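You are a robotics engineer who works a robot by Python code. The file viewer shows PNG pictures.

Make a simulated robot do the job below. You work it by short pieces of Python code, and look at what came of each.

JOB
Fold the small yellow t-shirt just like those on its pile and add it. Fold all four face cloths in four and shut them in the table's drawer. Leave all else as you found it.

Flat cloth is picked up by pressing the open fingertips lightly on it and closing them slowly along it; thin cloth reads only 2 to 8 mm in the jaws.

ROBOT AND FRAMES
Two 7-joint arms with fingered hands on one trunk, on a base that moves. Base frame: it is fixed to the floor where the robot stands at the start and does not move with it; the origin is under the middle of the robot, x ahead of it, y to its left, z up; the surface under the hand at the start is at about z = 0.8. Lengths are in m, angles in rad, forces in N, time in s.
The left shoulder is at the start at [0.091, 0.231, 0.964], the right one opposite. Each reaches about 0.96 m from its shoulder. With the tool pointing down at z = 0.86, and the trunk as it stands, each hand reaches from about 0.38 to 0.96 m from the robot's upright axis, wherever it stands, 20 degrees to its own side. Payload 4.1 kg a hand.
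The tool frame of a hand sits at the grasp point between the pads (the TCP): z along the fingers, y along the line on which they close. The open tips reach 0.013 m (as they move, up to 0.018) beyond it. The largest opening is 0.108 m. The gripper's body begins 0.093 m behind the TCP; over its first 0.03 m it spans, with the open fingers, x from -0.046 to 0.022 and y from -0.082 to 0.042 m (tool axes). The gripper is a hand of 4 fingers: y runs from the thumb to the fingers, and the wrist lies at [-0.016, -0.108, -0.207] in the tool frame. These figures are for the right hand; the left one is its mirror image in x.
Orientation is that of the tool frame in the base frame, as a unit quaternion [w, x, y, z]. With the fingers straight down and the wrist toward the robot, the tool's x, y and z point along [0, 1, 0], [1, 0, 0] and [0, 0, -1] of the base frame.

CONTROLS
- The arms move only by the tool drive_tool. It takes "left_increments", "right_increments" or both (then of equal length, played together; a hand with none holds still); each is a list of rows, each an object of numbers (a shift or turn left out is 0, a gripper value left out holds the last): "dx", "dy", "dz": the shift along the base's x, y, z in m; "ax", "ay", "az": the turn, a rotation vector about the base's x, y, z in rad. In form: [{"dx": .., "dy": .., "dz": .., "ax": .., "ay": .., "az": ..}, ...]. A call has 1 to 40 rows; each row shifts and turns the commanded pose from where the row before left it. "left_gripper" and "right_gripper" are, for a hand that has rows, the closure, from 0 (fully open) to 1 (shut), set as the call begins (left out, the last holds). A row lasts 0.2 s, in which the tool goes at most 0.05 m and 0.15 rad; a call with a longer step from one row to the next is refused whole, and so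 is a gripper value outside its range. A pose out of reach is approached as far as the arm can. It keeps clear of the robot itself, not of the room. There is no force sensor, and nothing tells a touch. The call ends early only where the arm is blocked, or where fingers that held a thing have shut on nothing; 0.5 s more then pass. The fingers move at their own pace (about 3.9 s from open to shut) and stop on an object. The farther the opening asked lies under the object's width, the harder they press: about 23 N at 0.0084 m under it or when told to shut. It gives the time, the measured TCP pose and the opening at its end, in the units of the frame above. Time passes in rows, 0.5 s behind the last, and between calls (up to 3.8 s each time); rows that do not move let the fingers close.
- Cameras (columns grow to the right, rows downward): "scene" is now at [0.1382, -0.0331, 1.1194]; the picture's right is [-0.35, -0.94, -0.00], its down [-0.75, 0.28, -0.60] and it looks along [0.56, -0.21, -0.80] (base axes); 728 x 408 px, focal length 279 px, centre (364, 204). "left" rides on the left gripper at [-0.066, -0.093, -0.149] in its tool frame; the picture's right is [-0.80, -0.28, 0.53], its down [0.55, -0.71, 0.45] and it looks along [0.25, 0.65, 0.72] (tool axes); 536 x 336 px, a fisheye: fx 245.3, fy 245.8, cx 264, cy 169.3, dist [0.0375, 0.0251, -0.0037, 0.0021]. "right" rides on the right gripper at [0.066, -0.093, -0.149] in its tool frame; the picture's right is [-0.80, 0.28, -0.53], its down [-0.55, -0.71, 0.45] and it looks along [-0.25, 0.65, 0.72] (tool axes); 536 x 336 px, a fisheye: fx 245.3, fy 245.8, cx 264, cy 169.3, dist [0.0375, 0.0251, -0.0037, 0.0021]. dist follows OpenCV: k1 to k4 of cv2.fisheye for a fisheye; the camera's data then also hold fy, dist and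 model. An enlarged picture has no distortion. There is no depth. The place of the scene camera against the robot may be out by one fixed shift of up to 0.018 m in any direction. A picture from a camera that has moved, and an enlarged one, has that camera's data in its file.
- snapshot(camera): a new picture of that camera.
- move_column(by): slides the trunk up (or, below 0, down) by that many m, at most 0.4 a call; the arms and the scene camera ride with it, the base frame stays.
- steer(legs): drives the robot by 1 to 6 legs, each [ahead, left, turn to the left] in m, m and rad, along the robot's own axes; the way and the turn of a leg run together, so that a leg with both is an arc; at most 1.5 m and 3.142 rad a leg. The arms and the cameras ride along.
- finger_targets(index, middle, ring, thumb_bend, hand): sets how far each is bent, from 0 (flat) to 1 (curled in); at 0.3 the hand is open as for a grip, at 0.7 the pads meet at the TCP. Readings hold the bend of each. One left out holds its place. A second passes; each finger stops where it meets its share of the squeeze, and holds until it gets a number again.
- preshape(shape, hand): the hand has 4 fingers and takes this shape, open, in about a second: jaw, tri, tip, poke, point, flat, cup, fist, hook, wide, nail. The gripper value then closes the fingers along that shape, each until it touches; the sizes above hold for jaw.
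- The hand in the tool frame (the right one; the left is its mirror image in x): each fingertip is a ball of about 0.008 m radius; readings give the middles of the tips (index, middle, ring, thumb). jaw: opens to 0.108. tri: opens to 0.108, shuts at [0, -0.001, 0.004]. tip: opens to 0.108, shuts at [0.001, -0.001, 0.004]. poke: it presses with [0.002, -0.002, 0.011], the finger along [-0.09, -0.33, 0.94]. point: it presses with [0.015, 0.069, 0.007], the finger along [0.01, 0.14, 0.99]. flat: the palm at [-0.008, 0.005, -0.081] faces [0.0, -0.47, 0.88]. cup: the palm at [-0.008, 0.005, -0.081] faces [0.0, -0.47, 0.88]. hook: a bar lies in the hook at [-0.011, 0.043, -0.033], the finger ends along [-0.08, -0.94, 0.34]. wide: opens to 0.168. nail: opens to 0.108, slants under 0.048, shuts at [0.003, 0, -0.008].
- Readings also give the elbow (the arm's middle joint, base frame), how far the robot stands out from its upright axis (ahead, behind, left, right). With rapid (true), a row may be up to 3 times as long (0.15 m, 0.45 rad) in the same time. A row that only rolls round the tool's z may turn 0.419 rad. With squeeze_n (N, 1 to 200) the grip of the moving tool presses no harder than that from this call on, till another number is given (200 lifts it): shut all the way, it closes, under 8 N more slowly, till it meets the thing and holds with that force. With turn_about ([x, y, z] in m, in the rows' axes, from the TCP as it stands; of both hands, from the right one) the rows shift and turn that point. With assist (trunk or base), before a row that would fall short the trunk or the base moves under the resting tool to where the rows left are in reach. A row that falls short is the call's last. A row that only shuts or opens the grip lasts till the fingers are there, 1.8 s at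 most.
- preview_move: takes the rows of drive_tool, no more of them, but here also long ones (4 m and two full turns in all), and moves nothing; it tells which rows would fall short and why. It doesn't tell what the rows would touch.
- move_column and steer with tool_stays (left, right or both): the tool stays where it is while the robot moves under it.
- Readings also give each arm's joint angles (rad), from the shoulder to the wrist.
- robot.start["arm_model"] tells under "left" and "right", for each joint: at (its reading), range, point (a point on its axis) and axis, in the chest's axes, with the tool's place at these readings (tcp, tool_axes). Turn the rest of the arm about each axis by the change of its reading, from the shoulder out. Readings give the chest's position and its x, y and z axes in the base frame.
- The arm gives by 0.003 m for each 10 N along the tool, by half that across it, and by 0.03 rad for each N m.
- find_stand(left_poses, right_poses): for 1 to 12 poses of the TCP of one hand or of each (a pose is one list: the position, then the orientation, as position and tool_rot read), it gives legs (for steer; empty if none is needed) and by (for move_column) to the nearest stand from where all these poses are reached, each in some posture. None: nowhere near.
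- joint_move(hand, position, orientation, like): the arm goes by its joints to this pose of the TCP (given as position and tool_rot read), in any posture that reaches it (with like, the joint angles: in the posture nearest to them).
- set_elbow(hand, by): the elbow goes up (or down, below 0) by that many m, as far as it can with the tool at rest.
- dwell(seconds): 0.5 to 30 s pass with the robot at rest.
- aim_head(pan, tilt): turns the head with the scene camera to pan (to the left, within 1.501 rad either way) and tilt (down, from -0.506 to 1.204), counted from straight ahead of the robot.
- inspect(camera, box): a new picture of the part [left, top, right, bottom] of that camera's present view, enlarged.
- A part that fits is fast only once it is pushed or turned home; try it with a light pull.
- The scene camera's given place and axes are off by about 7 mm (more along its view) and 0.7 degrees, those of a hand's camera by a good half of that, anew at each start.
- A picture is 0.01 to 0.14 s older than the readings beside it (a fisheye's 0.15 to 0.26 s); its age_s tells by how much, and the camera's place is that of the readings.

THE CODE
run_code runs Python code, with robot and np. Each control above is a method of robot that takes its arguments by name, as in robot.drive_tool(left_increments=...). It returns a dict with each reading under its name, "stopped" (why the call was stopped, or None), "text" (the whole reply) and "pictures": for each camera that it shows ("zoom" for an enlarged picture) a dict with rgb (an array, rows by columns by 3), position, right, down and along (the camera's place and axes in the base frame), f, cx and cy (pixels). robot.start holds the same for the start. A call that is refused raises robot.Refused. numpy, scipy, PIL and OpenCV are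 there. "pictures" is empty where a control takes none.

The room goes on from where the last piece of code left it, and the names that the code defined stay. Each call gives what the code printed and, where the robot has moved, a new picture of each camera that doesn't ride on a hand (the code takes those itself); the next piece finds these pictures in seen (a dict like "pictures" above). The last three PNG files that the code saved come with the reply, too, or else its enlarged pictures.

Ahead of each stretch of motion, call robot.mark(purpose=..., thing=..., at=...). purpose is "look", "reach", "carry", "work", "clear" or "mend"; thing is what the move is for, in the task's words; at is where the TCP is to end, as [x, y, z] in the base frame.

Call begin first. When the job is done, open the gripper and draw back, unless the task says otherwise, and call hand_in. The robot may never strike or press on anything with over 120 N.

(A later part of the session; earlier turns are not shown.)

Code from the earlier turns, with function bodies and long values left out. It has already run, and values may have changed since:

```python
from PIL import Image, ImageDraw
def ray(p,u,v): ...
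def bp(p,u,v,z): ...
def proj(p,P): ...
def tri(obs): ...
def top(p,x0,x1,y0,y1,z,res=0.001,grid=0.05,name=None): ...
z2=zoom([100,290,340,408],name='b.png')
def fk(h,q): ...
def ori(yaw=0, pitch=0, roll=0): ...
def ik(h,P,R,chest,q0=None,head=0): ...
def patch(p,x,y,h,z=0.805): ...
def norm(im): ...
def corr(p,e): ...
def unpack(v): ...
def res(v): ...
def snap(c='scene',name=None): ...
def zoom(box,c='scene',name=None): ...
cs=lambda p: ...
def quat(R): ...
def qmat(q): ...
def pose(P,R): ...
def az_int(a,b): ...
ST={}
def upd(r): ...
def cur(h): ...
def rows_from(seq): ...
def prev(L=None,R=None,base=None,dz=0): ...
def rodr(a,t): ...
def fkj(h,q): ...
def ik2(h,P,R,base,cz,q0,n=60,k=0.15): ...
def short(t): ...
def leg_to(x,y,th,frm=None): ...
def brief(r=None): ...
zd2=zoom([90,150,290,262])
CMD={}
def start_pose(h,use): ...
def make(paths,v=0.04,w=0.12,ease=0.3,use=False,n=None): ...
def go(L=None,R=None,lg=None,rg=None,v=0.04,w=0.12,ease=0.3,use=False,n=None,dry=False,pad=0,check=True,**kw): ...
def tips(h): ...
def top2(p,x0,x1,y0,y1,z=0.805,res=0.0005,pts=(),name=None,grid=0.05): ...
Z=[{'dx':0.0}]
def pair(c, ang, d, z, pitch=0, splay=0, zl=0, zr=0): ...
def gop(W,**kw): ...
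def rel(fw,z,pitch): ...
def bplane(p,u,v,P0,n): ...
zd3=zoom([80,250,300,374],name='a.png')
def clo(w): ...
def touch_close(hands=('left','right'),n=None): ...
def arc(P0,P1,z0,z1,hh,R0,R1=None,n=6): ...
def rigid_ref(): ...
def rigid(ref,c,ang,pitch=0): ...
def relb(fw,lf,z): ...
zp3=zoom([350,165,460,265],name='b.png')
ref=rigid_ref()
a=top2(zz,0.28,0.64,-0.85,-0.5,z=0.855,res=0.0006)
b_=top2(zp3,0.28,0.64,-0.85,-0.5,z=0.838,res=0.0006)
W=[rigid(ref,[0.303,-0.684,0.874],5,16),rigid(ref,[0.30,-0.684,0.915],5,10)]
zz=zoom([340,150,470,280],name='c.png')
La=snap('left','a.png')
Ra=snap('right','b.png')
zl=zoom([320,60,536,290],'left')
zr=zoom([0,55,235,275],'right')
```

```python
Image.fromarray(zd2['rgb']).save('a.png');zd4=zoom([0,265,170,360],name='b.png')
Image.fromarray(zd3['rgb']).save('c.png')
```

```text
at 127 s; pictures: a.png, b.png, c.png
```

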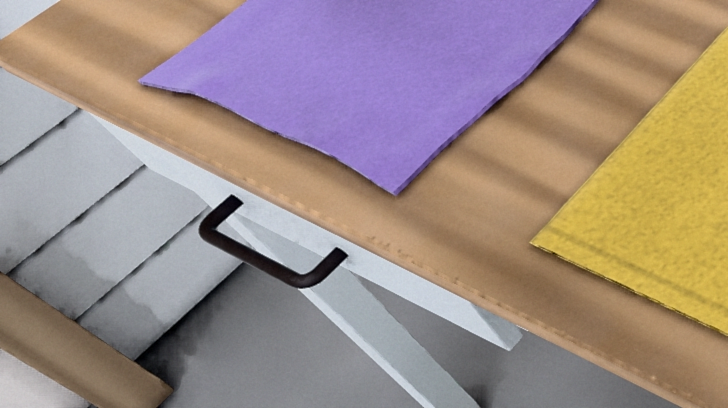

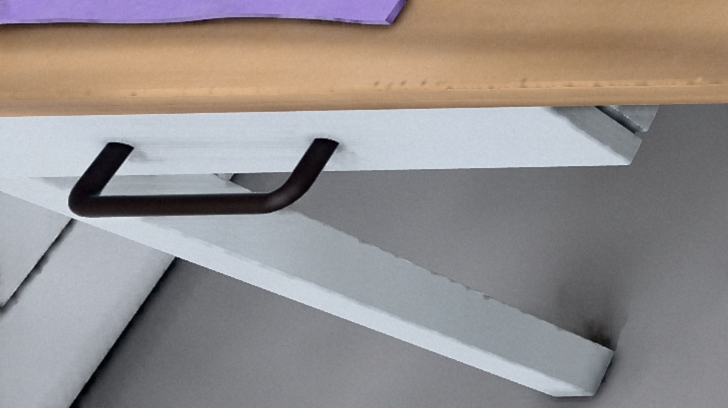

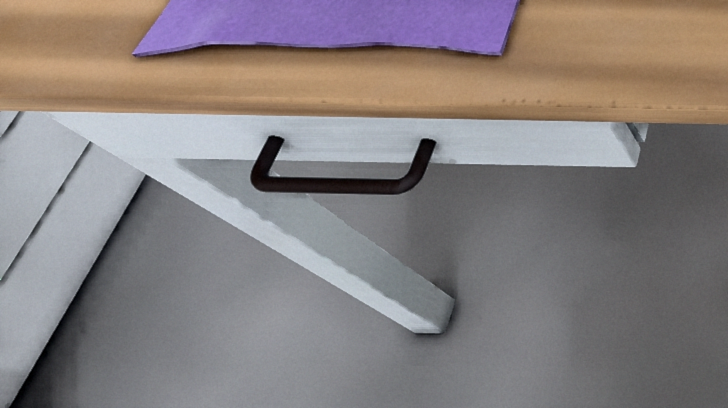

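```python
z2c=cs(z2)
print('root L',tri([(zd2,236,200),(zd3,276,140),(zd4,120,146)]))
print('root R',tri([(zd2,340,253),(zd3,428,142),(zd4,326,142),(z2c,265,261)]))
print('bar L',tri([(zd2,204,234),(zd3,255,184),(zd4,73,207)]))
print('bar R',tri([(zd2,307,285),(zd3,412,188),(zd4,281,204),(z2c,266,375)]))
print('front bottom R',tri([(zd2,510,350),(zd3,637,166),(zd4,630,164),(z2c,646,143)]))
print('purple corner',tri([(zd2,397,194),(zd3,502,55),(zd4,389,23),(z2c,370,50)]))
print('leg foot',tri([(zd3,416,333),(zd4,553,396)]))
zc=zoom([335,100,495,190])
a=top2(zc,0.58,1.0,-1.0,-0.48,z=0.805,res=0.0006,name='a.png')
zg=zoom([330,0,480,100],'left','b.png');zb=zoom([240,25,365,125],'left','c.png')
```

```text
root L (array([0.24269637, 0.27078529, 0.7217114 ]), [array([-0.5, -1.2]), array([ 0.6, -0.3]), array([0.6, 1.8])])
root R (array([0.24771504, 0.15494052, 0.71808615]), [array([ 0.7, -2.7]), array([-1.4,  0.1]), array([0.7, 1.1]), array([4.2, 2.3])])
bar L (array([0.20788415, 0.26973748, 0.71976251]), [array([-2.5, -3.1]), array([0.9, 1. ]), array([4.7, 1.6])])
bar R (array([0.21053388, 0.15319771, 0.71922745]), [array([-3.1,  0.1]), array([-3.6,  0.8]), array([3.5, 1.5]), array([  6.4, -10.3])])
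front bottom R (array([0.25327183, 0.00171241, 0.67278534]), [array([-0.6, -0.9]), array([-1.8,  0.4]), array([2.4, 0.5]), array([ 1.8, -1.1])])
purple corner (array([0.28510901, 0.08106389, 0.79774137]), [array([-1.2, -0.8]), array([-2. , -0.6]), array([3.2, 0.8]), array([ 3.3, -0.5])])
leg foot (array([0.25750763, 0.47004769, 0.01781593]), [array([ 0.1, -0.5]), array([-0.2,  0.5])])
at 127 s; pictures: a.png, b.png, c.png
```

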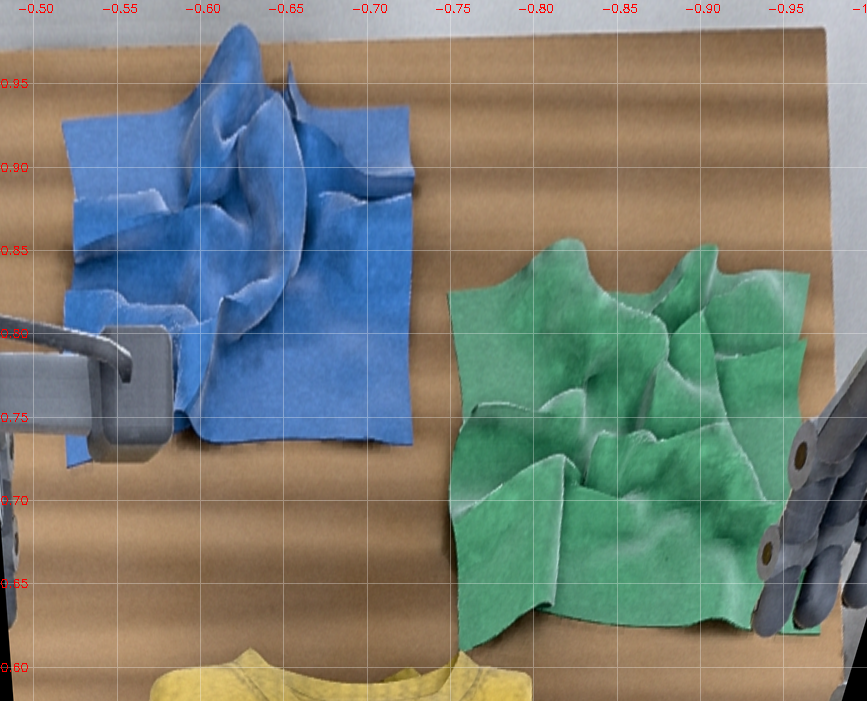

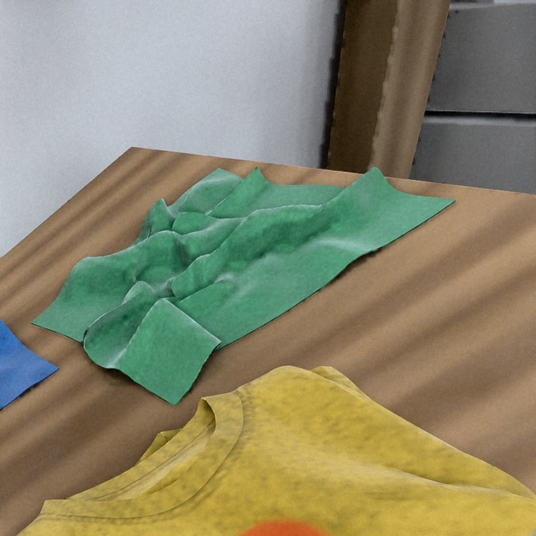

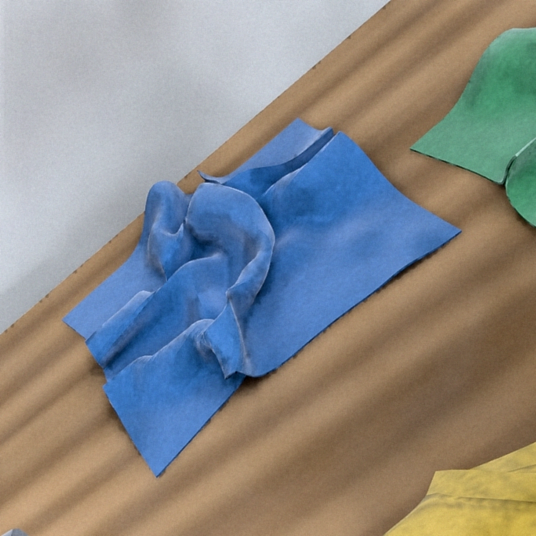

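```python
for n_,a,b_ in [('gNL',(386,351),(178,404)),('gNR',(692,342),(455,201)),('gFL',(345,165),(32,322)),('gFR',(611,158),(220,170)),('gpleat',(460,324),(221,341))]: print(n_,tri([(zc,*a),(zg,*b_)]))
for n_,a,b_ in [('bNL',(56,247),(158,477)),('bNR',(328,237),(461,231)),('bFL',(64,93),(63,320)),('bFR',(305,88),(298,118))]: print(n_,tri([(zc,*a),(zb,*b_)]))
for base in [(-0.05,-0.52,0.0),(-0.07,-0.55,0.0),(-0.05,-0.50,-0.1)]:
    W=[(([0.55,-0.70,0.97],ori(-12)),([0.58,-0.93,0.97],ori(12))),(([0.622,-0.775,0.812],ori(-12)),([0.63,-0.95,0.812],ori(12))),pair([0.66,-0.85],0,0.23,1.13,splay=12),pair([0.79,-0.30],1.5,0.235,1.10,splay=12),pair([0.53,-0.30],1.5,0.235,0.86,splay=12),pair([0.64,-0.30],1.5,0.235,0.93,splay=12),pair([0.78,-0.30],1.5,0.235,0.83,splay=12),
       (([0.735,-0.535,0.812],ori(-12)),([0.745,-0.71,0.812],ori(12))),pair([0.75,-0.6],0,0.23,1.13,splay=12),pair([0.58,-0.30],1.5,0.235,1.09,splay=12),pair([0.36,-0.30],1.5,0.235,0.89,splay=12),pair([0.56,-0.30],1.5,0.235,0.83,splay=12)]
    print(base,'L',short(prev([w[0] for w in W],None,base))[:200],'\n  R',short(prev(None,[w[1] for w in W],base))[:200],'\n  B',short(prev([w[0] for w in W[:7]],[w[1] for w in W[:7]],base))[:400])
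```

```text
gNL (array([ 0.60940628, -0.75527756,  0.80377059]), [array([-0.4,  0.9]), array([-0.1, -0.8])])
gNR (array([ 0.62704277, -0.976359  ,  0.79677901]), [array([-0.5,  1.6]), array([-0.2, -1.6])])
gFL (array([ 0.84207904, -0.75287422,  0.79176371]), [array([0.1, 1. ]), array([-0.4, -0.5])])
gFR (array([ 0.85026432, -0.97423191,  0.79230636]), [array([-0. ,  3.1]), array([-1.3, -2.1])])
gpleat (array([ 0.63614473, -0.81120799,  0.80591739]), [array([-0. , -0.1]), array([0. , 0.1])])
bNL (array([ 0.66589116, -0.52439329,  0.84885115]), [array([-0. ,  0.2]), array([-0.1, -0.1])])
bNR (array([ 0.74523462, -0.72904151,  0.79460265]), [array([-0.2,  1. ]), array([-0.5, -1.2])])
bFL (array([ 0.94403695, -0.51522352,  0.79284296]), [array([-1.7,  0.5]), array([ 1.2, -1.7])])
bFR (array([ 0.96910715, -0.73122994,  0.78374211]), [array([-0.1,  0.1]), array([ 0. , -0.1])])
(-0.05, -0.52, 0.0) L left hand would fall short: row 2, 3, 4 (row 2: the arm would meet the other arm; short by 0.021 m and 0.0 rad; another posture of the arm reaches the last pose; with assist the robot looks for a plac 
  R right hand would fall short: row 5, 6, 7, 8, 11, 12 (row 5: the arm would meet the other arm; short by 0.153 m and 0.0 rad; the last pose is in reach with the trunk moved by 0.1 m; with assist the rob 
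  B right hand would fall short: row 7 (row 7: the arm is stretched; short by 0.014 m and 0.0 rad; the last pose is in reach with the trunk moved by -0.1 m; with assist the robot looks for a place from which the rows are in reach)
(-0.07, -0.55, 0.0) L every row is in reach 
  R right hand would fall short: row 4, 5, 6, 7, 8, 9, 10, 11, 12 (row 4: the arm is stretched; short by 0.029 m and 0.0 rad; the last pose is in reach with the trunk moved by 0.1 m; with assist the robot 
  B right hand would fall short: row 4, 7 (row 4: the arm is stretched; short by 0.029 m and 0.0 rad; no clear posture reaches the last pose from here; it does with the base 0.1 m ahead and 0.0 to the left and the trunk moved by -0.15
(-0.05, -0.5, -0.1) L every row is in reach 
  R right hand would fall short: row 4, 5, 6, 7, 8, 9, 10, 11, 12 (row 4: the arm is stretched; short by 0.008 m and 0.0 rad; the last pose is in reach with the trunk moved by 0.1 m; with assist the robot 
  B right hand would fall short: row 4, 7 (row 4: the arm is stretched; short by 0.008 m and 0.0 rad; the last pose is in reach with the trunk moved by -0.15 m; with assist the robot looks for a place from which the rows are in reach)
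at 127 s; pictures: scene
```

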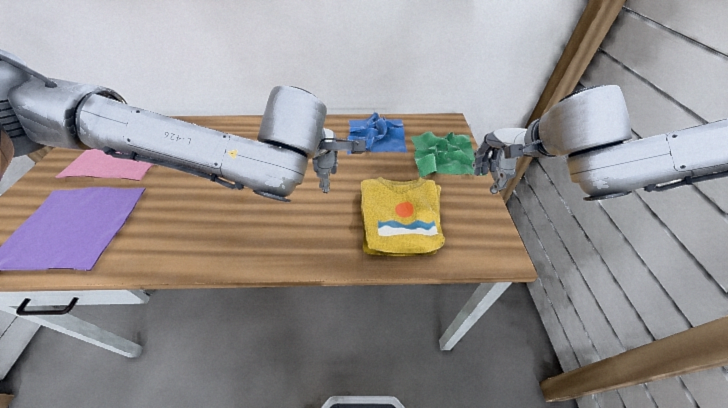

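```python
PL=np.array([0.623,-0.776]);PR=np.array([0.631,-0.949]);YL,YR=-14,14
robot.mark(purpose='reach',thing='the green face cloth',at=[*PR,0.835])
upd(robot.steer(legs=[leg_to(-0.02,-0.52,0.0)]));CMD.clear()
go(L=[([0.635,-0.68,0.96],ori(-10)),([*PL,0.885],ori(YL)),([*PL,0.84],ori(YL))],R=[([0.61,-0.93,0.96],ori(12)),([*PR,0.885],ori(YR)),([*PR,0.84],ori(YR))],lg=clo(0.032),rg=clo(0.032));brief()
La=snap('left');Ra=snap('right')
top2(La,0.52,0.80,-1.02,-0.68,z=0.804,pts=tips('left'),name='a.png');top2(Ra,0.52,0.80,-1.02,-0.68,z=0.804,pts=tips('right'),name='b.png');Image.fromarray(np.hstack([La['rgb'],Ra['rgb']])).save('c.png')
```

```text
t 132.8 stopped None base [-0.0235, -0.5265, 0.002] chest z 1.239
  left [ 0.624  -0.7757  0.8393] ypr [-14.2   0.1  -0.1] w 0.0309 bend [0.58, 0.58, 0.58, 0.58] q [1.38, -0.03, -1.68, 1.16, 0.72, -1.06, 1.59]
  right [ 0.631  -0.949   0.8392] ypr [13.6 -0.2  0. ] w 0.0327 bend [0.58, 0.58, 0.58, 0.58] q [1.18, 1.33, -1.91, 1.7, 0.5, -0.26, 1.32]
at 133 s; pictures: scene, a.png, b.png, c.png
```

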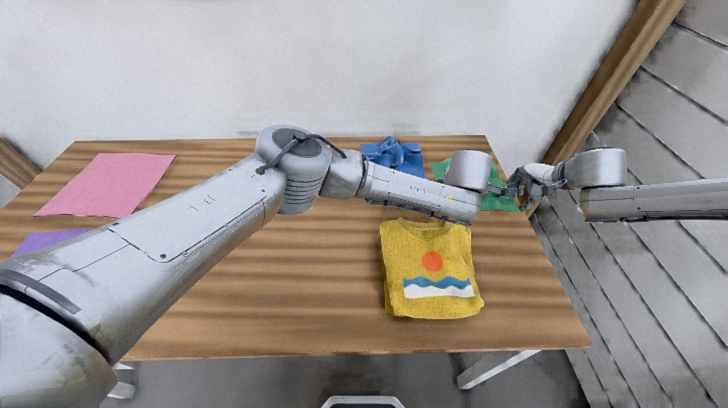

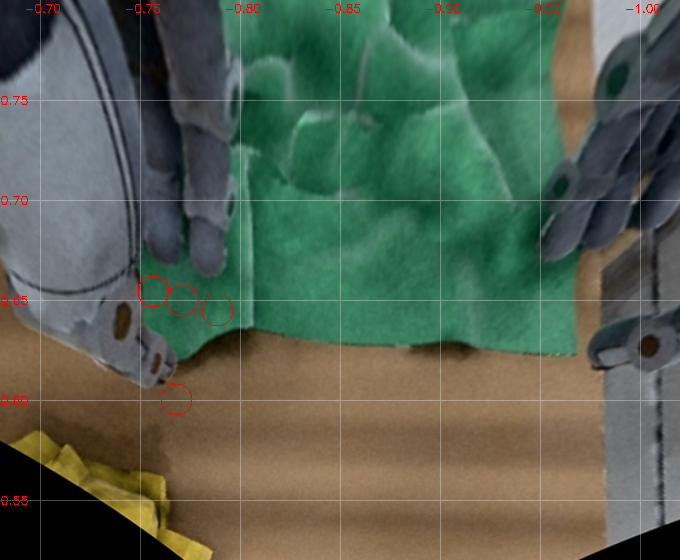

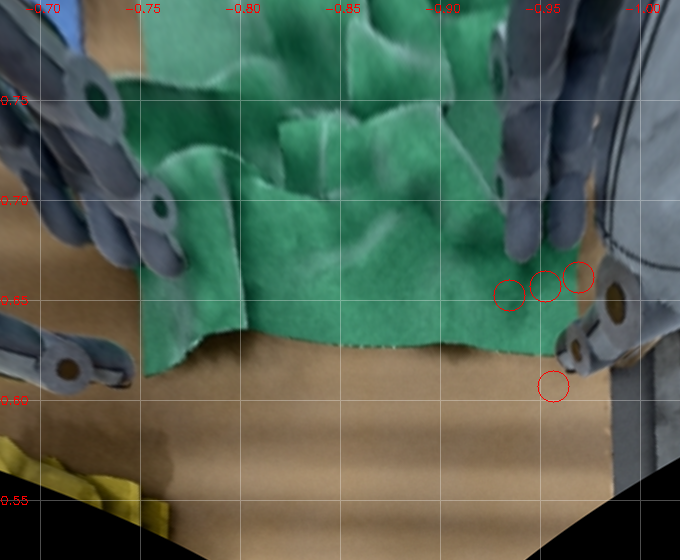

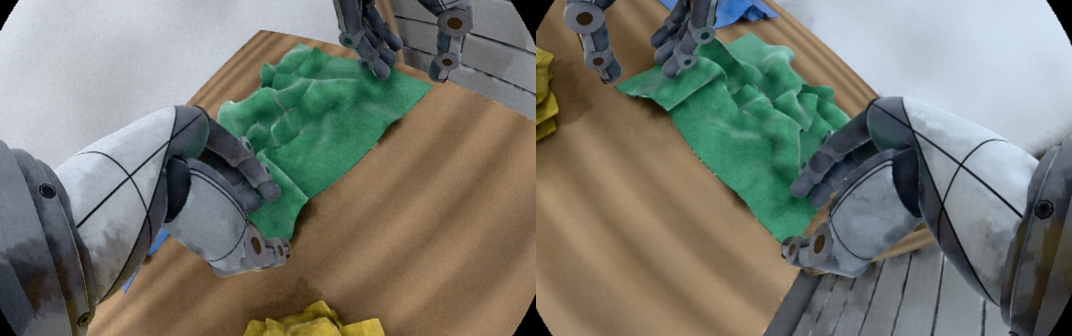

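```python
PL=np.array([0.622,-0.764]);PR=np.array([0.632,-0.951]);YL,YR=-10,10
go(L=[([*PL,0.828],ori(YL)),([*PL,0.8115],ori(YL))],R=[([*PR,0.828],ori(YR)),([*PR,0.8115],ori(YR))],v=0.01,w=0.06);brief()
robot.mark(purpose='work',thing='the green face cloth',at=[0.66,-0.95,1.13])
touch_close();brief()
go(L=[([*(PL+[0.003,0.002]),0.845],ori(YL)),([*(PL+[0.04,0.025]),0.93],ori(YL))],R=[([*(PR+[0.003,0]),0.845],ori(YR)),([*(PR+[0.035,0.0]),0.93],ori(YR))],v=0.025);brief()
snap('left','a.png');snap('right','b.png');
```

```text
t 134.1 stopped None base [-0.0234, -0.5265, 0.002] chest z 1.2392
  left [ 0.6215 -0.7641  0.8139] ypr [-10.1   0.1  -0.1] w 0.0309 bend [0.58, 0.59, 0.58, 0.58] q [1.33, -0.04, -1.69, 1.13, 0.68, -1.08, 1.65]
  right [ 0.6322 -0.9507  0.8137] ypr [10.2  0.3  0.1] w 0.0327 bend [0.58, 0.58, 0.58, 0.58] q [1.07, 1.29, -1.8, 1.65, 0.42, -0.31, 1.39]
t 136.6 stopped None base [-0.0235, -0.5265, 0.002] chest z 1.2391
  left [ 0.6209 -0.7643  0.8133] ypr [-10.1  -0.1  -0.1] w 0.0 bend [0.7, 0.72, 0.72, 0.7] q [1.33, -0.05, -1.69, 1.12, 0.68, -1.08, 1.65]
  right [ 0.6328 -0.9509  0.8147] ypr [10.2  0.3 -0. ] w 0.0 bend [0.71, 0.71, 0.71, 0.7] q [1.07, 1.29, -1.81, 1.65, 0.43, -0.31, 1.39]
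t 139.7 stopped None base [-0.0234, -0.5265, 0.002] chest z 1.2387
  left [ 0.663  -0.7385  0.9286] ypr [-9.7 -0.2 -0. ] w 0.0 bend [0.7, 0.71, 0.71, 0.7] q [1.49, 0.1, -1.57, 1.28, 0.84, -1.17, 1.54]
  right [ 0.6671 -0.9503  0.9265] ypr [10.2 -0.4  0.1] w 0.0 bend [0.71, 0.71, 0.71, 0.7] q [1.54, 1.34, -2.15, 1.74, 0.85, -0.29, 1.18]
at 140 s; pictures: scene, a.png, b.png
```

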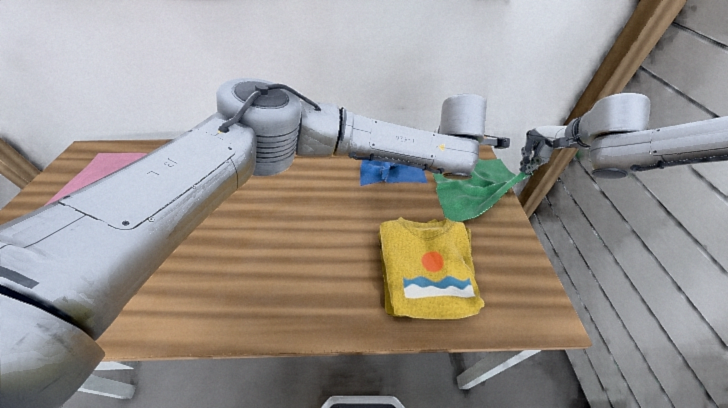

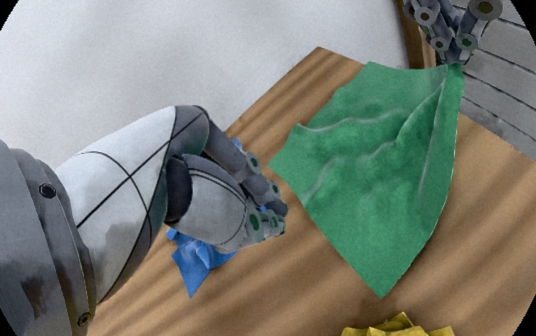

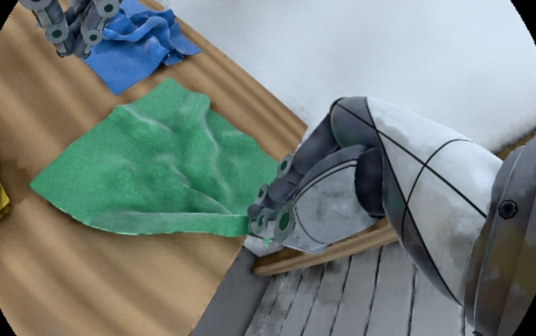

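```python
La=snap('left');Ra=snap('right')
a=top2(La,0.50,0.88,-1.02,-0.66,z=0.804,res=0.0006);b_=top2(Ra,0.50,0.88,-1.02,-0.66,z=0.804,res=0.0006);Image.fromarray(np.hstack([a,b_])).save('a.png')
print(tri([(La,381,297),(Ra,30,185)]),tri([(La,269,162),(Ra,171,77)]))
zoom([400,0,520,110],'left','b.png');zoom([190,170,310,280],'right','c.png');
```

```text
(array([ 0.58068457, -0.75860056,  0.80398035]), [array([0.2, 0.3]), array([ 0.3, -0.3])]) (array([ 0.82555946, -0.74679444,  0.80953555]), [array([-0.2, -0.2]), array([-0.2,  0.2])])
at 140 s; pictures: a.png, b.png, c.png
```

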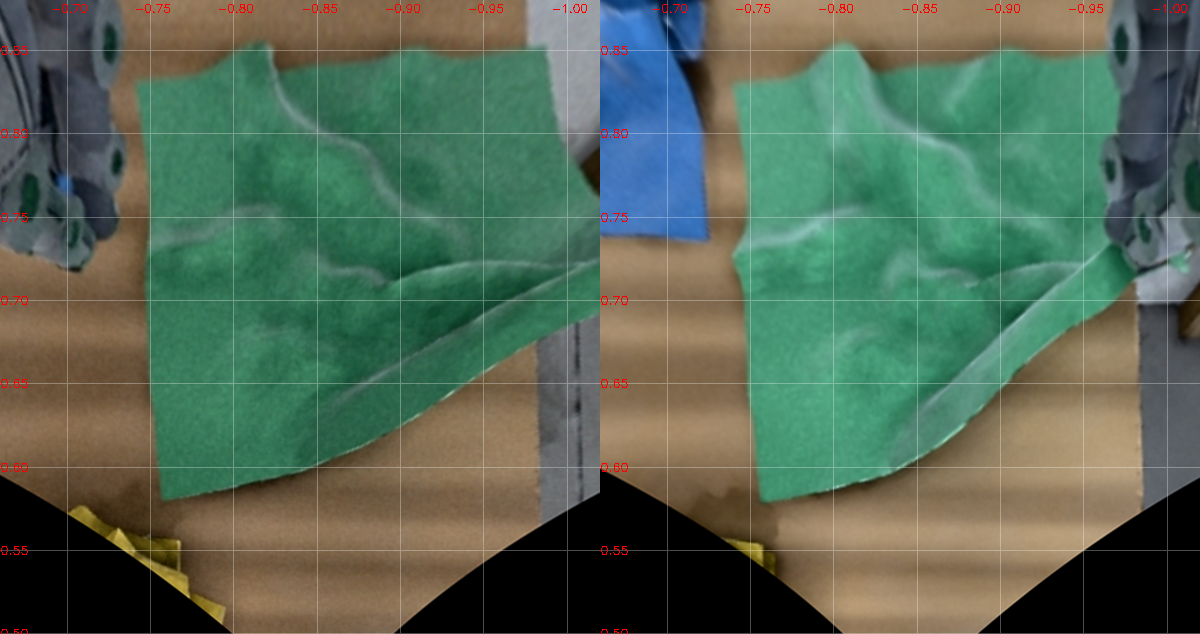

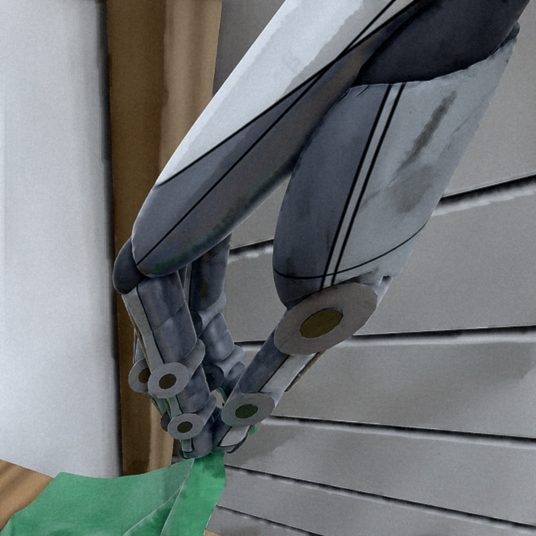

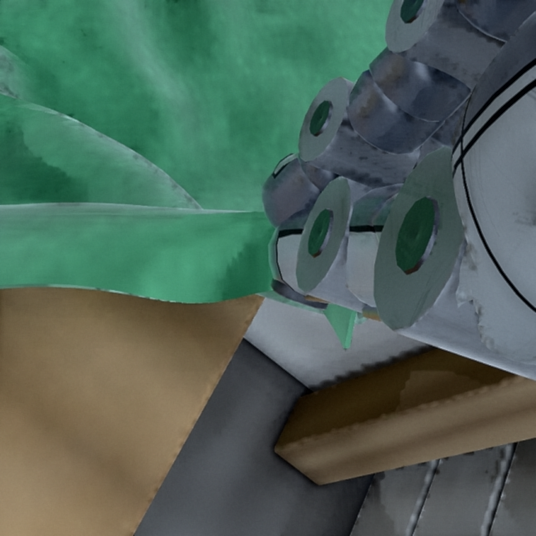

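```python
PL=np.array([0.616,-0.779])
robot.mark(purpose='mend',thing='the green face cloth',at=[*PL,0.811])
go(L=[([0.63,-0.772,0.885],ori(YL)),([*PL,0.84],ori(YL))],lg=clo(0.032),v=0.02)
go(L=[([*PL,0.8105],ori(YL))],v=0.01);brief()
touch_close(['left']);brief()
zoom([190,150,370,300],'left','a.png');zoom([0,60,180,240],'right','b.png');
```

```text
t 143.0 stopped None base [-0.0234, -0.5265, 0.002] chest z 1.2388
  left [ 0.6161 -0.7784  0.8134] ypr [-10.2   0.1   0.2] w 0.0324 bend [0.58, 0.58, 0.58, 0.58] q [1.37, -0.09, -1.74, 1.09, 0.73, -1.05, 1.68]
  right [ 0.6665 -0.95    0.9271] ypr [10.2 -0.2  0.1] w 0.0 bend [0.71, 0.71, 0.71, 0.7] q [1.54, 1.34, -2.15, 1.74, 0.85, -0.29, 1.18]
t 145.5 stopped None base [-0.0235, -0.5265, 0.002] chest z 1.2386
  left [ 0.6154 -0.7788  0.8135] ypr [-9.7 -0.   0.2] w 0.0 bend [0.7, 0.71, 0.72, 0.7] q [1.38, -0.09, -1.74, 1.09, 0.74, -1.06, 1.68]
  right [ 0.6663 -0.9499  0.9275] ypr [10.2 -0.2  0.1] w 0.0 bend [0.67, 0.73, 0.71, 0.72] q [1.54, 1.34, -2.15, 1.74, 0.85, -0.29, 1.18]
at 146 s; pictures: scene, a.png, b.png
```

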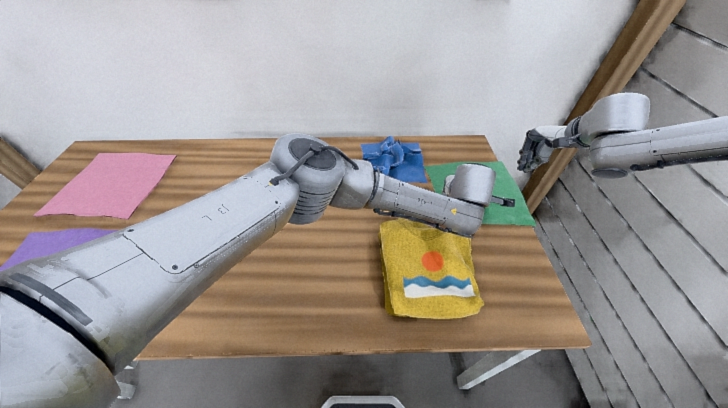

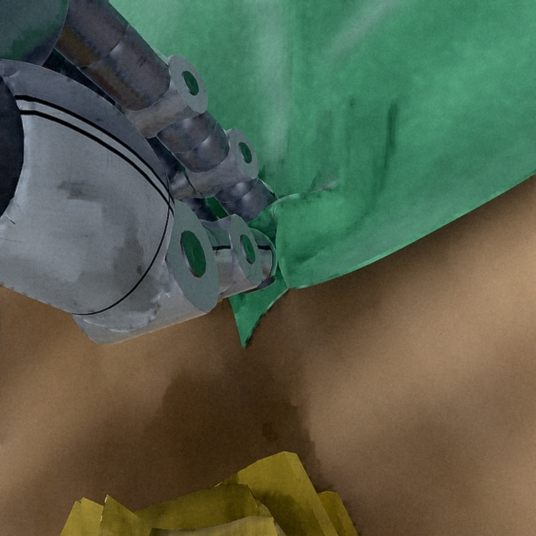

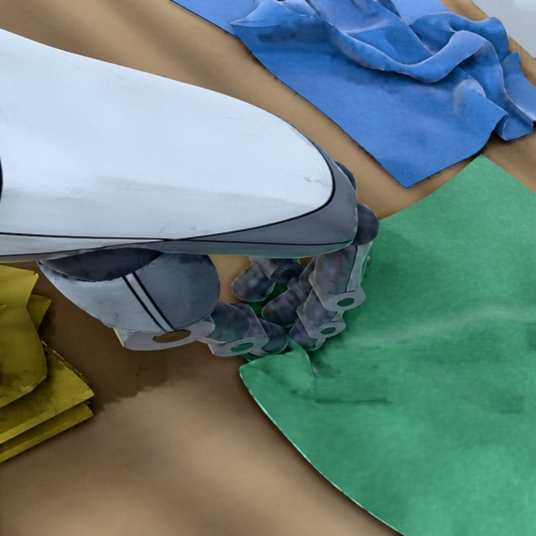

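```python
La=snap('left');Ra=snap('right');print(ST['left_fingertips'],ST['right_fingertips'])
a=top2(La,0.50,0.92,-1.08,-0.66,z=0.804,res=0.0007);b_=top2(Ra,0.50,0.92,-1.08,-0.66,z=0.804,res=0.0007);Image.fromarray(np.hstack([a,b_])).save('a.png')
Image.fromarray(np.hstack([La['rgb'],Ra['rgb']])).save('b.png');zoom([420,130,560,240],name='c.png');
```

```text
[[-0.0083, 0.004, 0.0041], [0.0101, 0.0032, 0.0037], [0.0269, -0.0003, 0.0005], [-0.0011, -0.0094, 0.0024]] [[0.009, 0.0068, 0.0067], [-0.0103, -0.0019, 0.0009], [-0.0277, 0.0034, 0.0005], [0.0019, -0.0034, 0.0024]]
at 146 s; pictures: a.png, b.png, c.png
```

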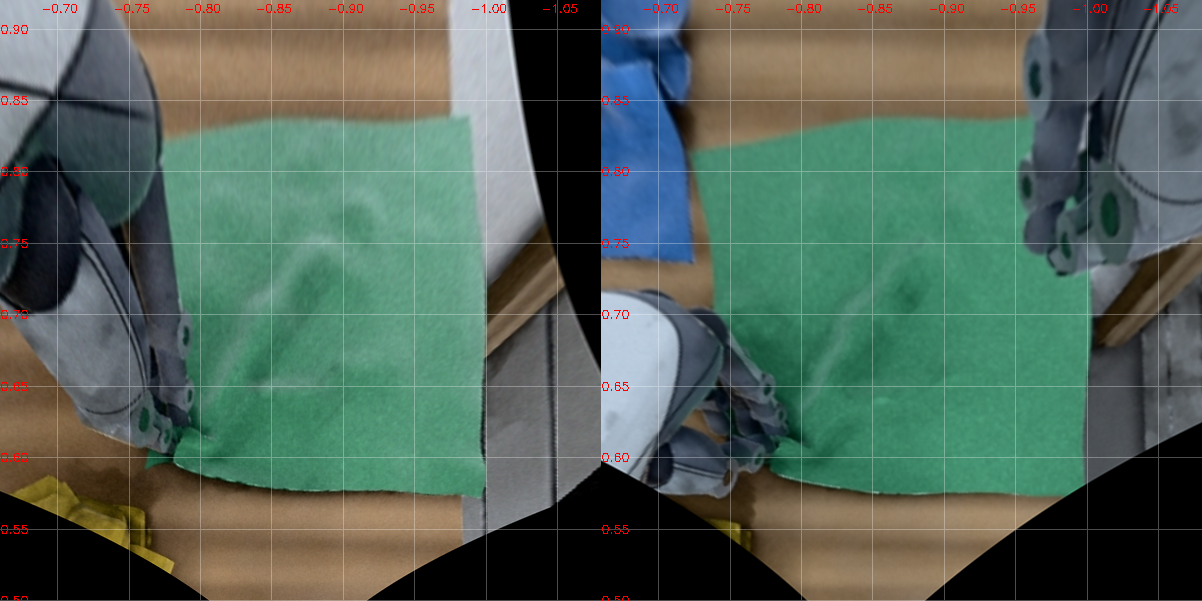

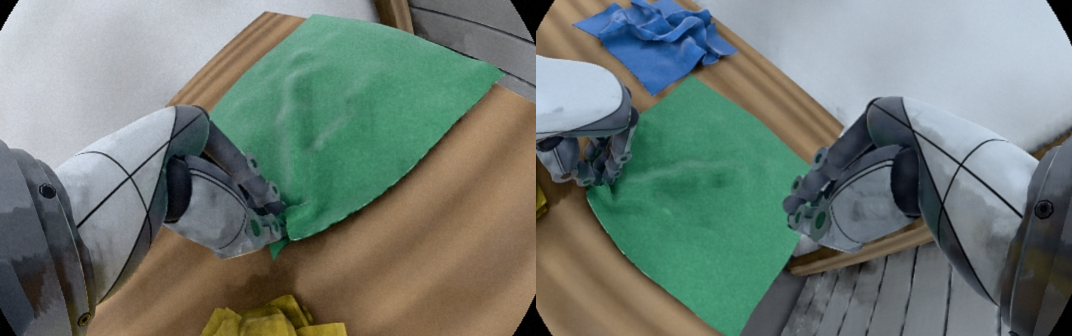

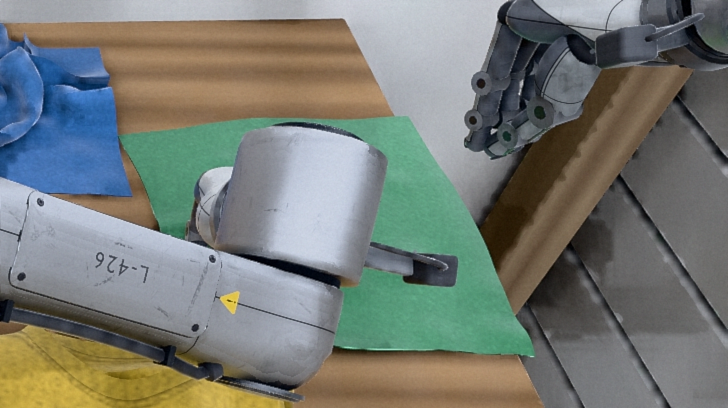

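```python
robot.mark(purpose='mend',thing='the green face cloth',at=[0.71,-0.955,0.845])
go(L=[([0.616,-0.779,0.822],ori(YL))],R=[([0.675,-0.95,0.92],ori(10))],lg=clo(0.05),rg=clo(0.05),n=4,ease=0)
go(L=[([0.63,-0.778,0.86],ori(-8)),([0.705,-0.768,0.85],ori(-6))],R=[([0.69,-0.952,0.89],ori(8)),([0.71,-0.955,0.85],ori(8))],v=0.025);brief()
La=snap('left');Ra=snap('right')
a=top2(La,0.50,0.92,-1.08,-0.66,z=0.804,res=0.0007,pts=np.r_[tips('left'),tips('right')]);b_=top2(Ra,0.50,0.92,-1.08,-0.66,z=0.804,res=0.0007,pts=np.r_[tips('left'),tips('right')]);Image.fromarray(np.hstack([a,b_])).save('a.png')
Image.fromarray(np.hstack([La['rgb'],Ra['rgb']])).save('b.png');top2(zoom([420,130,560,240]),0.50,0.92,-1.08,-0.66,z=0.804,res=0.0007,name='c.png');
```

```text
t 149.8 stopped None base [-0.0234, -0.5265, 0.002] chest z 1.2398
  left [ 0.7045 -0.7667  0.8507] ypr [-6.2  0.1  0.2] w 0.0498 bend [0.52, 0.51, 0.52, 0.5] q [1.45, -0.18, -1.74, 0.7, 0.99, -0.92, 1.44]
  right [ 0.7108 -0.9545  0.8495] ypr [ 8.4  0.1 -0.3] w 0.0501 bend [0.51, 0.51, 0.51, 0.5] q [1.32, 1.17, -2.02, 1.48, 0.78, -0.24, 1.23]
at 150 s; pictures: scene, a.png, b.png, c.png
```

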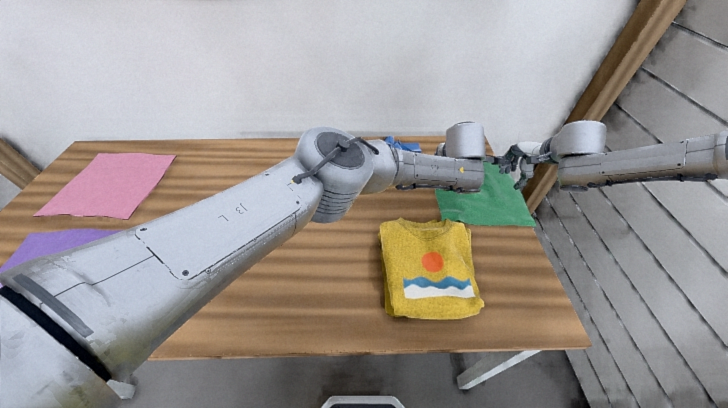

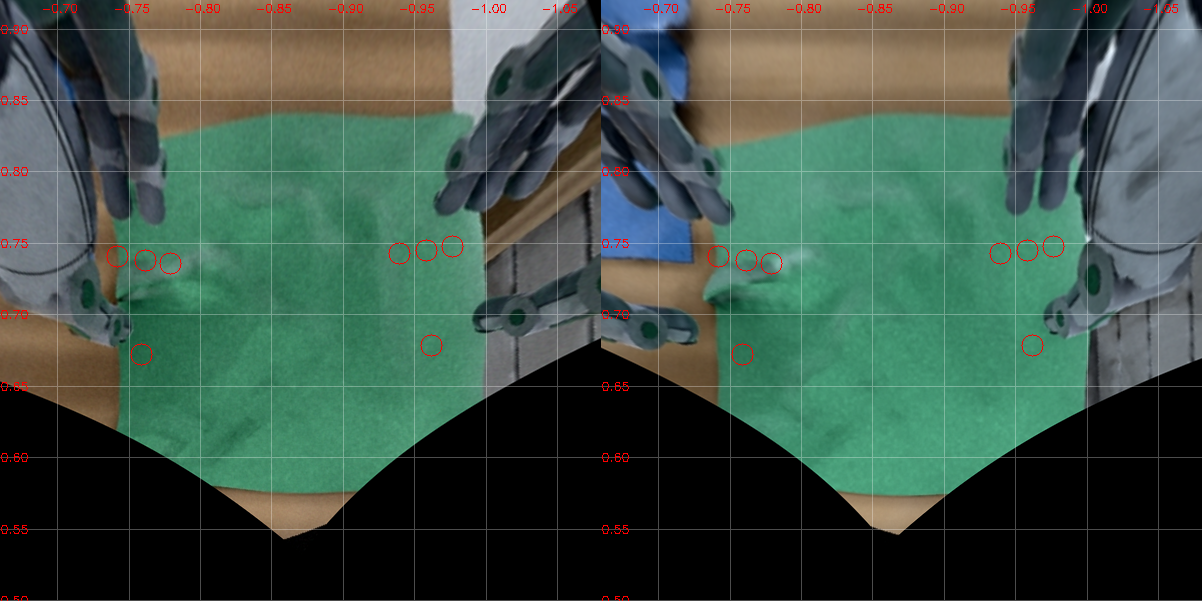

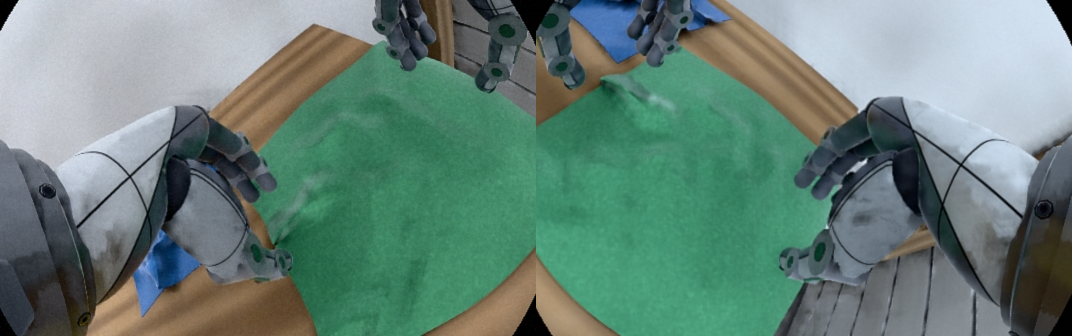

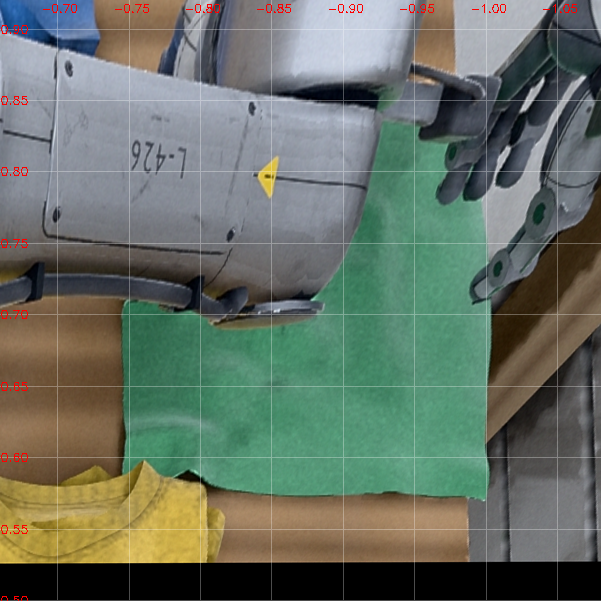

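```python
def close(hands=('left','right'),sq=12,n=None):
    a={'squeeze_n':sq}
    for h in hands: a[h+'_increments']=Z*(n or 1);a[h+'_gripper']=1
    return upd(robot.drive_tool(**a))
PL=np.array([0.697,-0.771]);PR=np.array([0.707,-0.957]);YL,YR=-6,8
go(L=[([*PL,0.828],ori(YL)),([*PL,0.811],ori(YL))],R=[([*PR,0.828],ori(YR)),([*PR,0.811],ori(YR))],v=0.011);brief()
robot.mark(purpose='work',thing='the green face cloth',at=[0.70,-0.95,1.0])
close();brief();print(ST['left_fingertips'],ST['right_fingertips'])
a=zoom([190,150,370,300],'left');b_=zoom([170,150,350,300],'right');Image.fromarray(np.hstack([a['rgb'],b_['rgb']])).save('a.png')
```

```text
Traceback (most recent call last):
  File "code62", line 7, in <module>
    go(L=[([*PL,0.828],ori(YL)),([*PL,0.811],ori(YL))],R=[([*PR,0.828],ori(YR)),([*PR,0.811],ori(YR))],v=0.011);brief()
    ~~^^^^^^^^^^^^^^^^^^^^^^^^^^^^^^^^^^^^^^^^^^^^^^^^^^^^^^^^^^^^^^^^^^^^^^^^^^^^^^^^^^^^^^^^^^^^^^^^^^^^^^^^^
  File "code16", line 38, in go
    if 'every row is in reach' not in t: raise RuntimeError(t)
                                         ^^^^^^^^^^^^^^^^^^^^^
RuntimeError: left hand would fall short: row 4, 5 (row 4: the arm would meet the robot's body; short by 0.009 m and 0.0 rad; the last pose is in reach with the trunk moved by -0.05 m; with assist the robot looks for a place from which the rows
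at 150 s; pictures: scene
```

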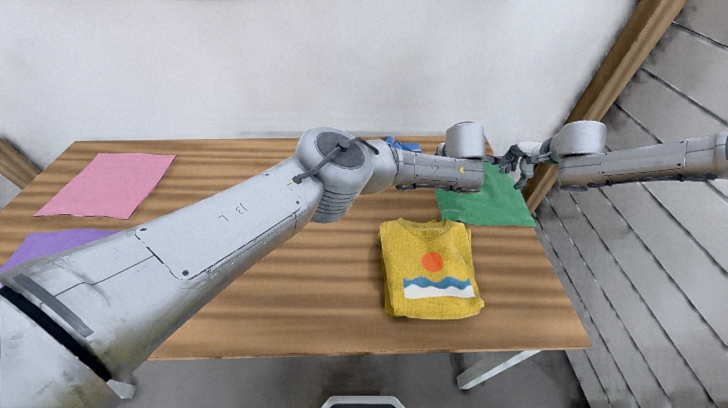

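```python
for YL in (-12,-16,-20):
    print(YL,end=' ');go(L=[([*PL,0.828],ori(YL)),([*PL,0.809],ori(YL))],R=[([*PR,0.828],ori(YR)),([*PR,0.809],ori(YR))],v=0.011,dry=True)
```

```text
-12 5 rows: every row is in reach
-16 5 rows: every row is in reach
-20 5 rows: every row is in reach
at 150 s; pictures: scene
```

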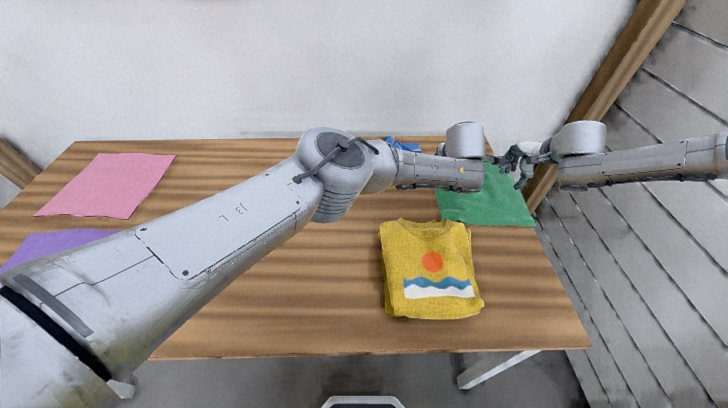

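```python
YL,YR=-12,6;PL=np.array([0.697,-0.773])
robot.mark(purpose='reach',thing='the green face cloth',at=[*PR,0.811])
go(L=[([*PL,0.828],ori(YL)),([*PL,0.811],ori(YL))],R=[([*PR,0.828],ori(YR)),([*PR,0.811],ori(YR))],v=0.011);brief()
robot.mark(purpose='work',thing='the green face cloth',at=[0.70,-0.95,1.0])
close();brief();print(ST['left_fingertips'],ST['right_fingertips'])
def pinchview(name='a.png'):
    a=zoom([190,150,370,300],'left');b_=zoom([170,150,350,300],'right');Image.fromarray(np.hstack([a['rgb'],b_['rgb']])).save(name)
def handview(name='b.png'):
    global La,Ra
    La=snap('left');Ra=snap('right');Image.fromarray(np.hstack([La['rgb'],Ra['rgb']])).save(name)
pinchview();handview()
```

```text
Traceback (most recent call last):
  File "code64", line 4, in <module>
    go(L=[([*PL,0.828],ori(YL)),([*PL,0.811],ori(YL))],R=[([*PR,0.828],ori(YR)),([*PR,0.811],ori(YR))],v=0.011);brief()
    ~~^^^^^^^^^^^^^^^^^^^^^^^^^^^^^^^^^^^^^^^^^^^^^^^^^^^^^^^^^^^^^^^^^^^^^^^^^^^^^^^^^^^^^^^^^^^^^^^^^^^^^^^^^
  File "code16", line 38, in go
    if 'every row is in reach' not in t: raise RuntimeError(t)
                                         ^^^^^^^^^^^^^^^^^^^^^
RuntimeError: left hand would fall short: row 5 (row 5: the arm would meet the robot's body; short by 0.004 m and 0.0 rad; the last pose is in reach with the trunk moved by -0.05 m; with assist the robot looks for a place from which the rows ar
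at 150 s; pictures: scene
```

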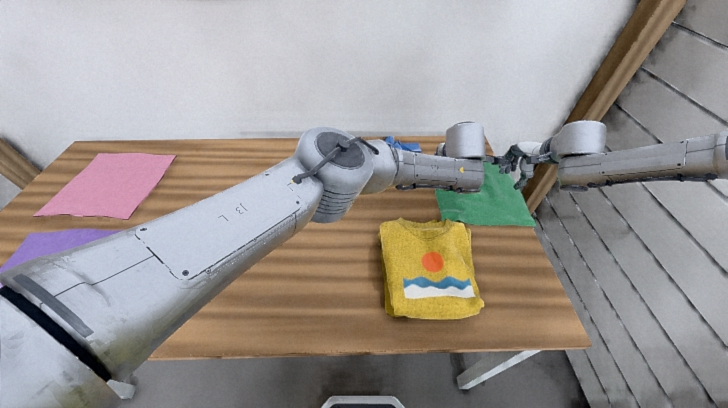

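```python
def pinchview(name='a.png'):
    a=zoom([190,150,370,300],'left');b_=zoom([170,150,350,300],'right');Image.fromarray(np.hstack([a['rgb'],b_['rgb']])).save(name)
def handview(name='b.png'):
    global La,Ra
    La=snap('left');Ra=snap('right');Image.fromarray(np.hstack([La['rgb'],Ra['rgb']])).save(name)
YL,YR=-8,6;PL=np.array([0.697,-0.772])
upd(robot.move_column(by=-0.06,tool_stays='both'));brief()
go(L=[([*PL,0.828],ori(YL)),([*PL,0.811],ori(YL))],R=[([*PR,0.828],ori(YR)),([*PR,0.811],ori(YR))],v=0.011);brief()
robot.mark(purpose='work',thing='the green face cloth',at=[0.70,-0.95,1.0])
close();brief();print(ST['left_fingertips'],ST['right_fingertips'])
pinchview();handview()
```

```text
t 151.5 stopped None base [-0.0235, -0.5265, 0.002] chest z 1.1809
  left [ 0.7034 -0.7669  0.8516] ypr [-6.2 -0.   0.2] w 0.0498 bend [0.52, 0.51, 0.52, 0.5] q [1.54, -0.09, -1.67, 0.89, 1.0, -1.02, 1.47]
  right [ 0.7105 -0.955   0.85  ] ypr [ 8.4  0.1 -0.3] w 0.0501 bend [0.51, 0.51, 0.51, 0.5] q [1.52, 1.21, -2.18, 1.57, 0.9, -0.23, 1.2]
t 153.0 stopped None base [-0.0234, -0.5265, 0.002] chest z 1.1811
  left [ 0.697  -0.7722  0.8135] ypr [-8.   0.2 -0.2] w 0.0501 bend [0.52, 0.52, 0.52, 0.5] q [1.48, -0.14, -1.7, 0.81, 0.96, -0.96, 1.45]
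  right [ 0.7066 -0.9567  0.8136] ypr [ 5.9  0.3 -0.2] w 0.0504 bend [0.51, 0.51, 0.51, 0.5] q [1.37, 1.2, -2.05, 1.53, 0.78, -0.27, 1.29]
t 156.1 stopped None base [-0.0235, -0.5265, 0.002] chest z 1.1809
  left [ 0.6965 -0.7726  0.814 ] ypr [-8.   0.  -0.2] w 0.0 bend [0.69, 0.71, 0.72, 0.69] q [1.48, -0.14, -1.7, 0.8, 0.96, -0.96, 1.44]
  right [ 0.7062 -0.9563  0.8144] ypr [ 5.8 -0.2 -0.1] w 0.0 bend [0.71, 0.71, 0.72, 0.7] q [1.39, 1.19, -2.07, 1.52, 0.8, -0.27, 1.28]
[[-0.0098, 0.0027, 0.005], [0.0105, 0.0026, 0.0055], [0.0278, -0.0002, 0.0002], [-0.0002, -0.0129, 0.0036]] [[0.0094, 0.0008, 0.0041], [-0.0086, 0.0054, 0.0039], [-0.0271, 0.0001, 0.001], [0.0001, -0.0128, 0.0037]]
at 156 s; pictures: scene, a.png, b.png
```

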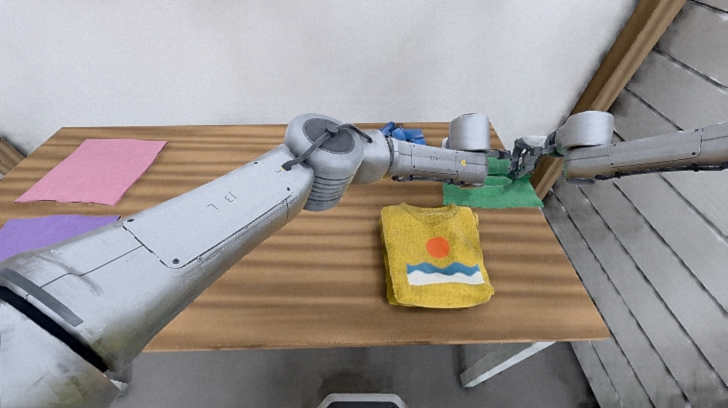

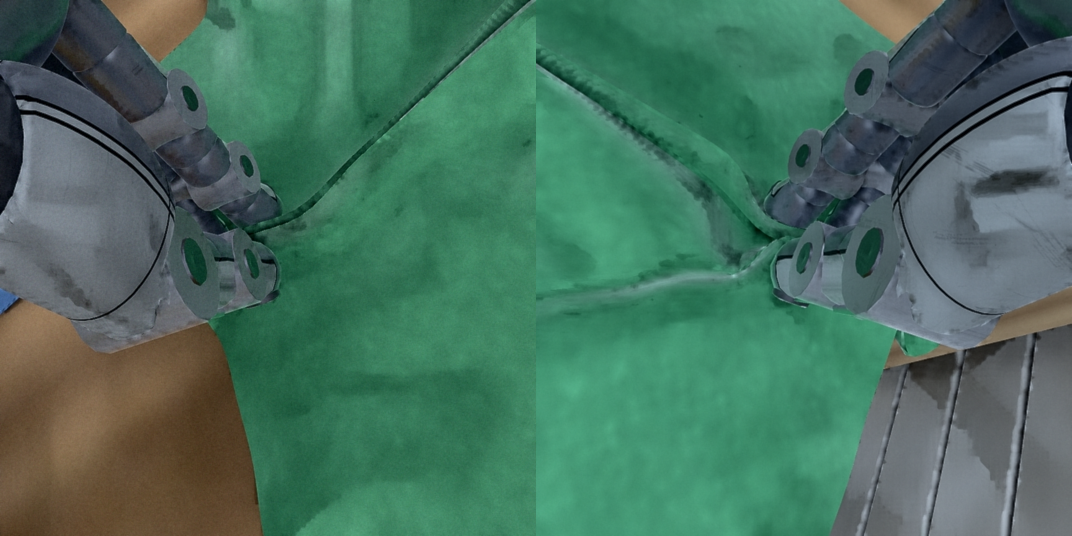

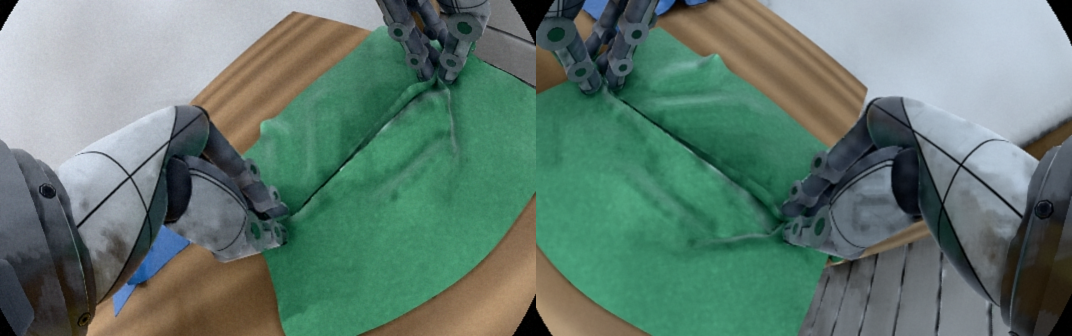

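```python
ref=rigid_ref();print(ref['ang'],ref['c'])
W=[rigid(ref,ref['c']+[0,0,0.05],ref['ang']),rigid(ref,[0.695,-0.84,0.99],2),rigid(ref,[0.67,-0.70,1.04],2),rigid(ref,[0.63,-0.42,1.02],2,10)]
robot.mark(purpose='work',thing='the green face cloth',at=W[-1][1][0].tolist())
gop(W,v=0.035);brief();print(ST['left_fingertips'],ST['right_fingertips'])
handview();S8=snap();zz=zoom([230,60,430,220],name='c.png')
```

```text
3.022609637717963 [ 0.70135 -0.86445  0.8142 ]
t 161.6 stopped None base [-0.0234, -0.5265, 0.002] chest z 1.1795
  left [ 0.6283 -0.3278  1.0152] ypr [-9.2  9.8  1.6] w 0.0 bend [0.7, 0.71, 0.72, 0.69] q [1.45, 1.25, -1.56, 2.24, 0.68, -1.05, 1.48]
  right [ 0.634  -0.5125  1.0166] ypr [ 4.9  9.8 -0.3] w 0.0 bend [0.71, 0.7, 0.72, 0.7] q [1.89, 0.71, -1.9, 2.05, 0.8, -1.12, 1.99]
[[-0.0082, 0.003, 0.0047], [0.0105, 0.0026, 0.0055], [0.0278, -0.0002, 0.0002], [-0.0002, -0.0129, 0.0036]] [[0.0094, 0.0008, 0.0041], [-0.0093, 0.0047, 0.0055], [-0.0271, 0.0001, 0.001], [0.0001, -0.0128, 0.0037]]
at 163 s; pictures: scene, b.png, c.png
```

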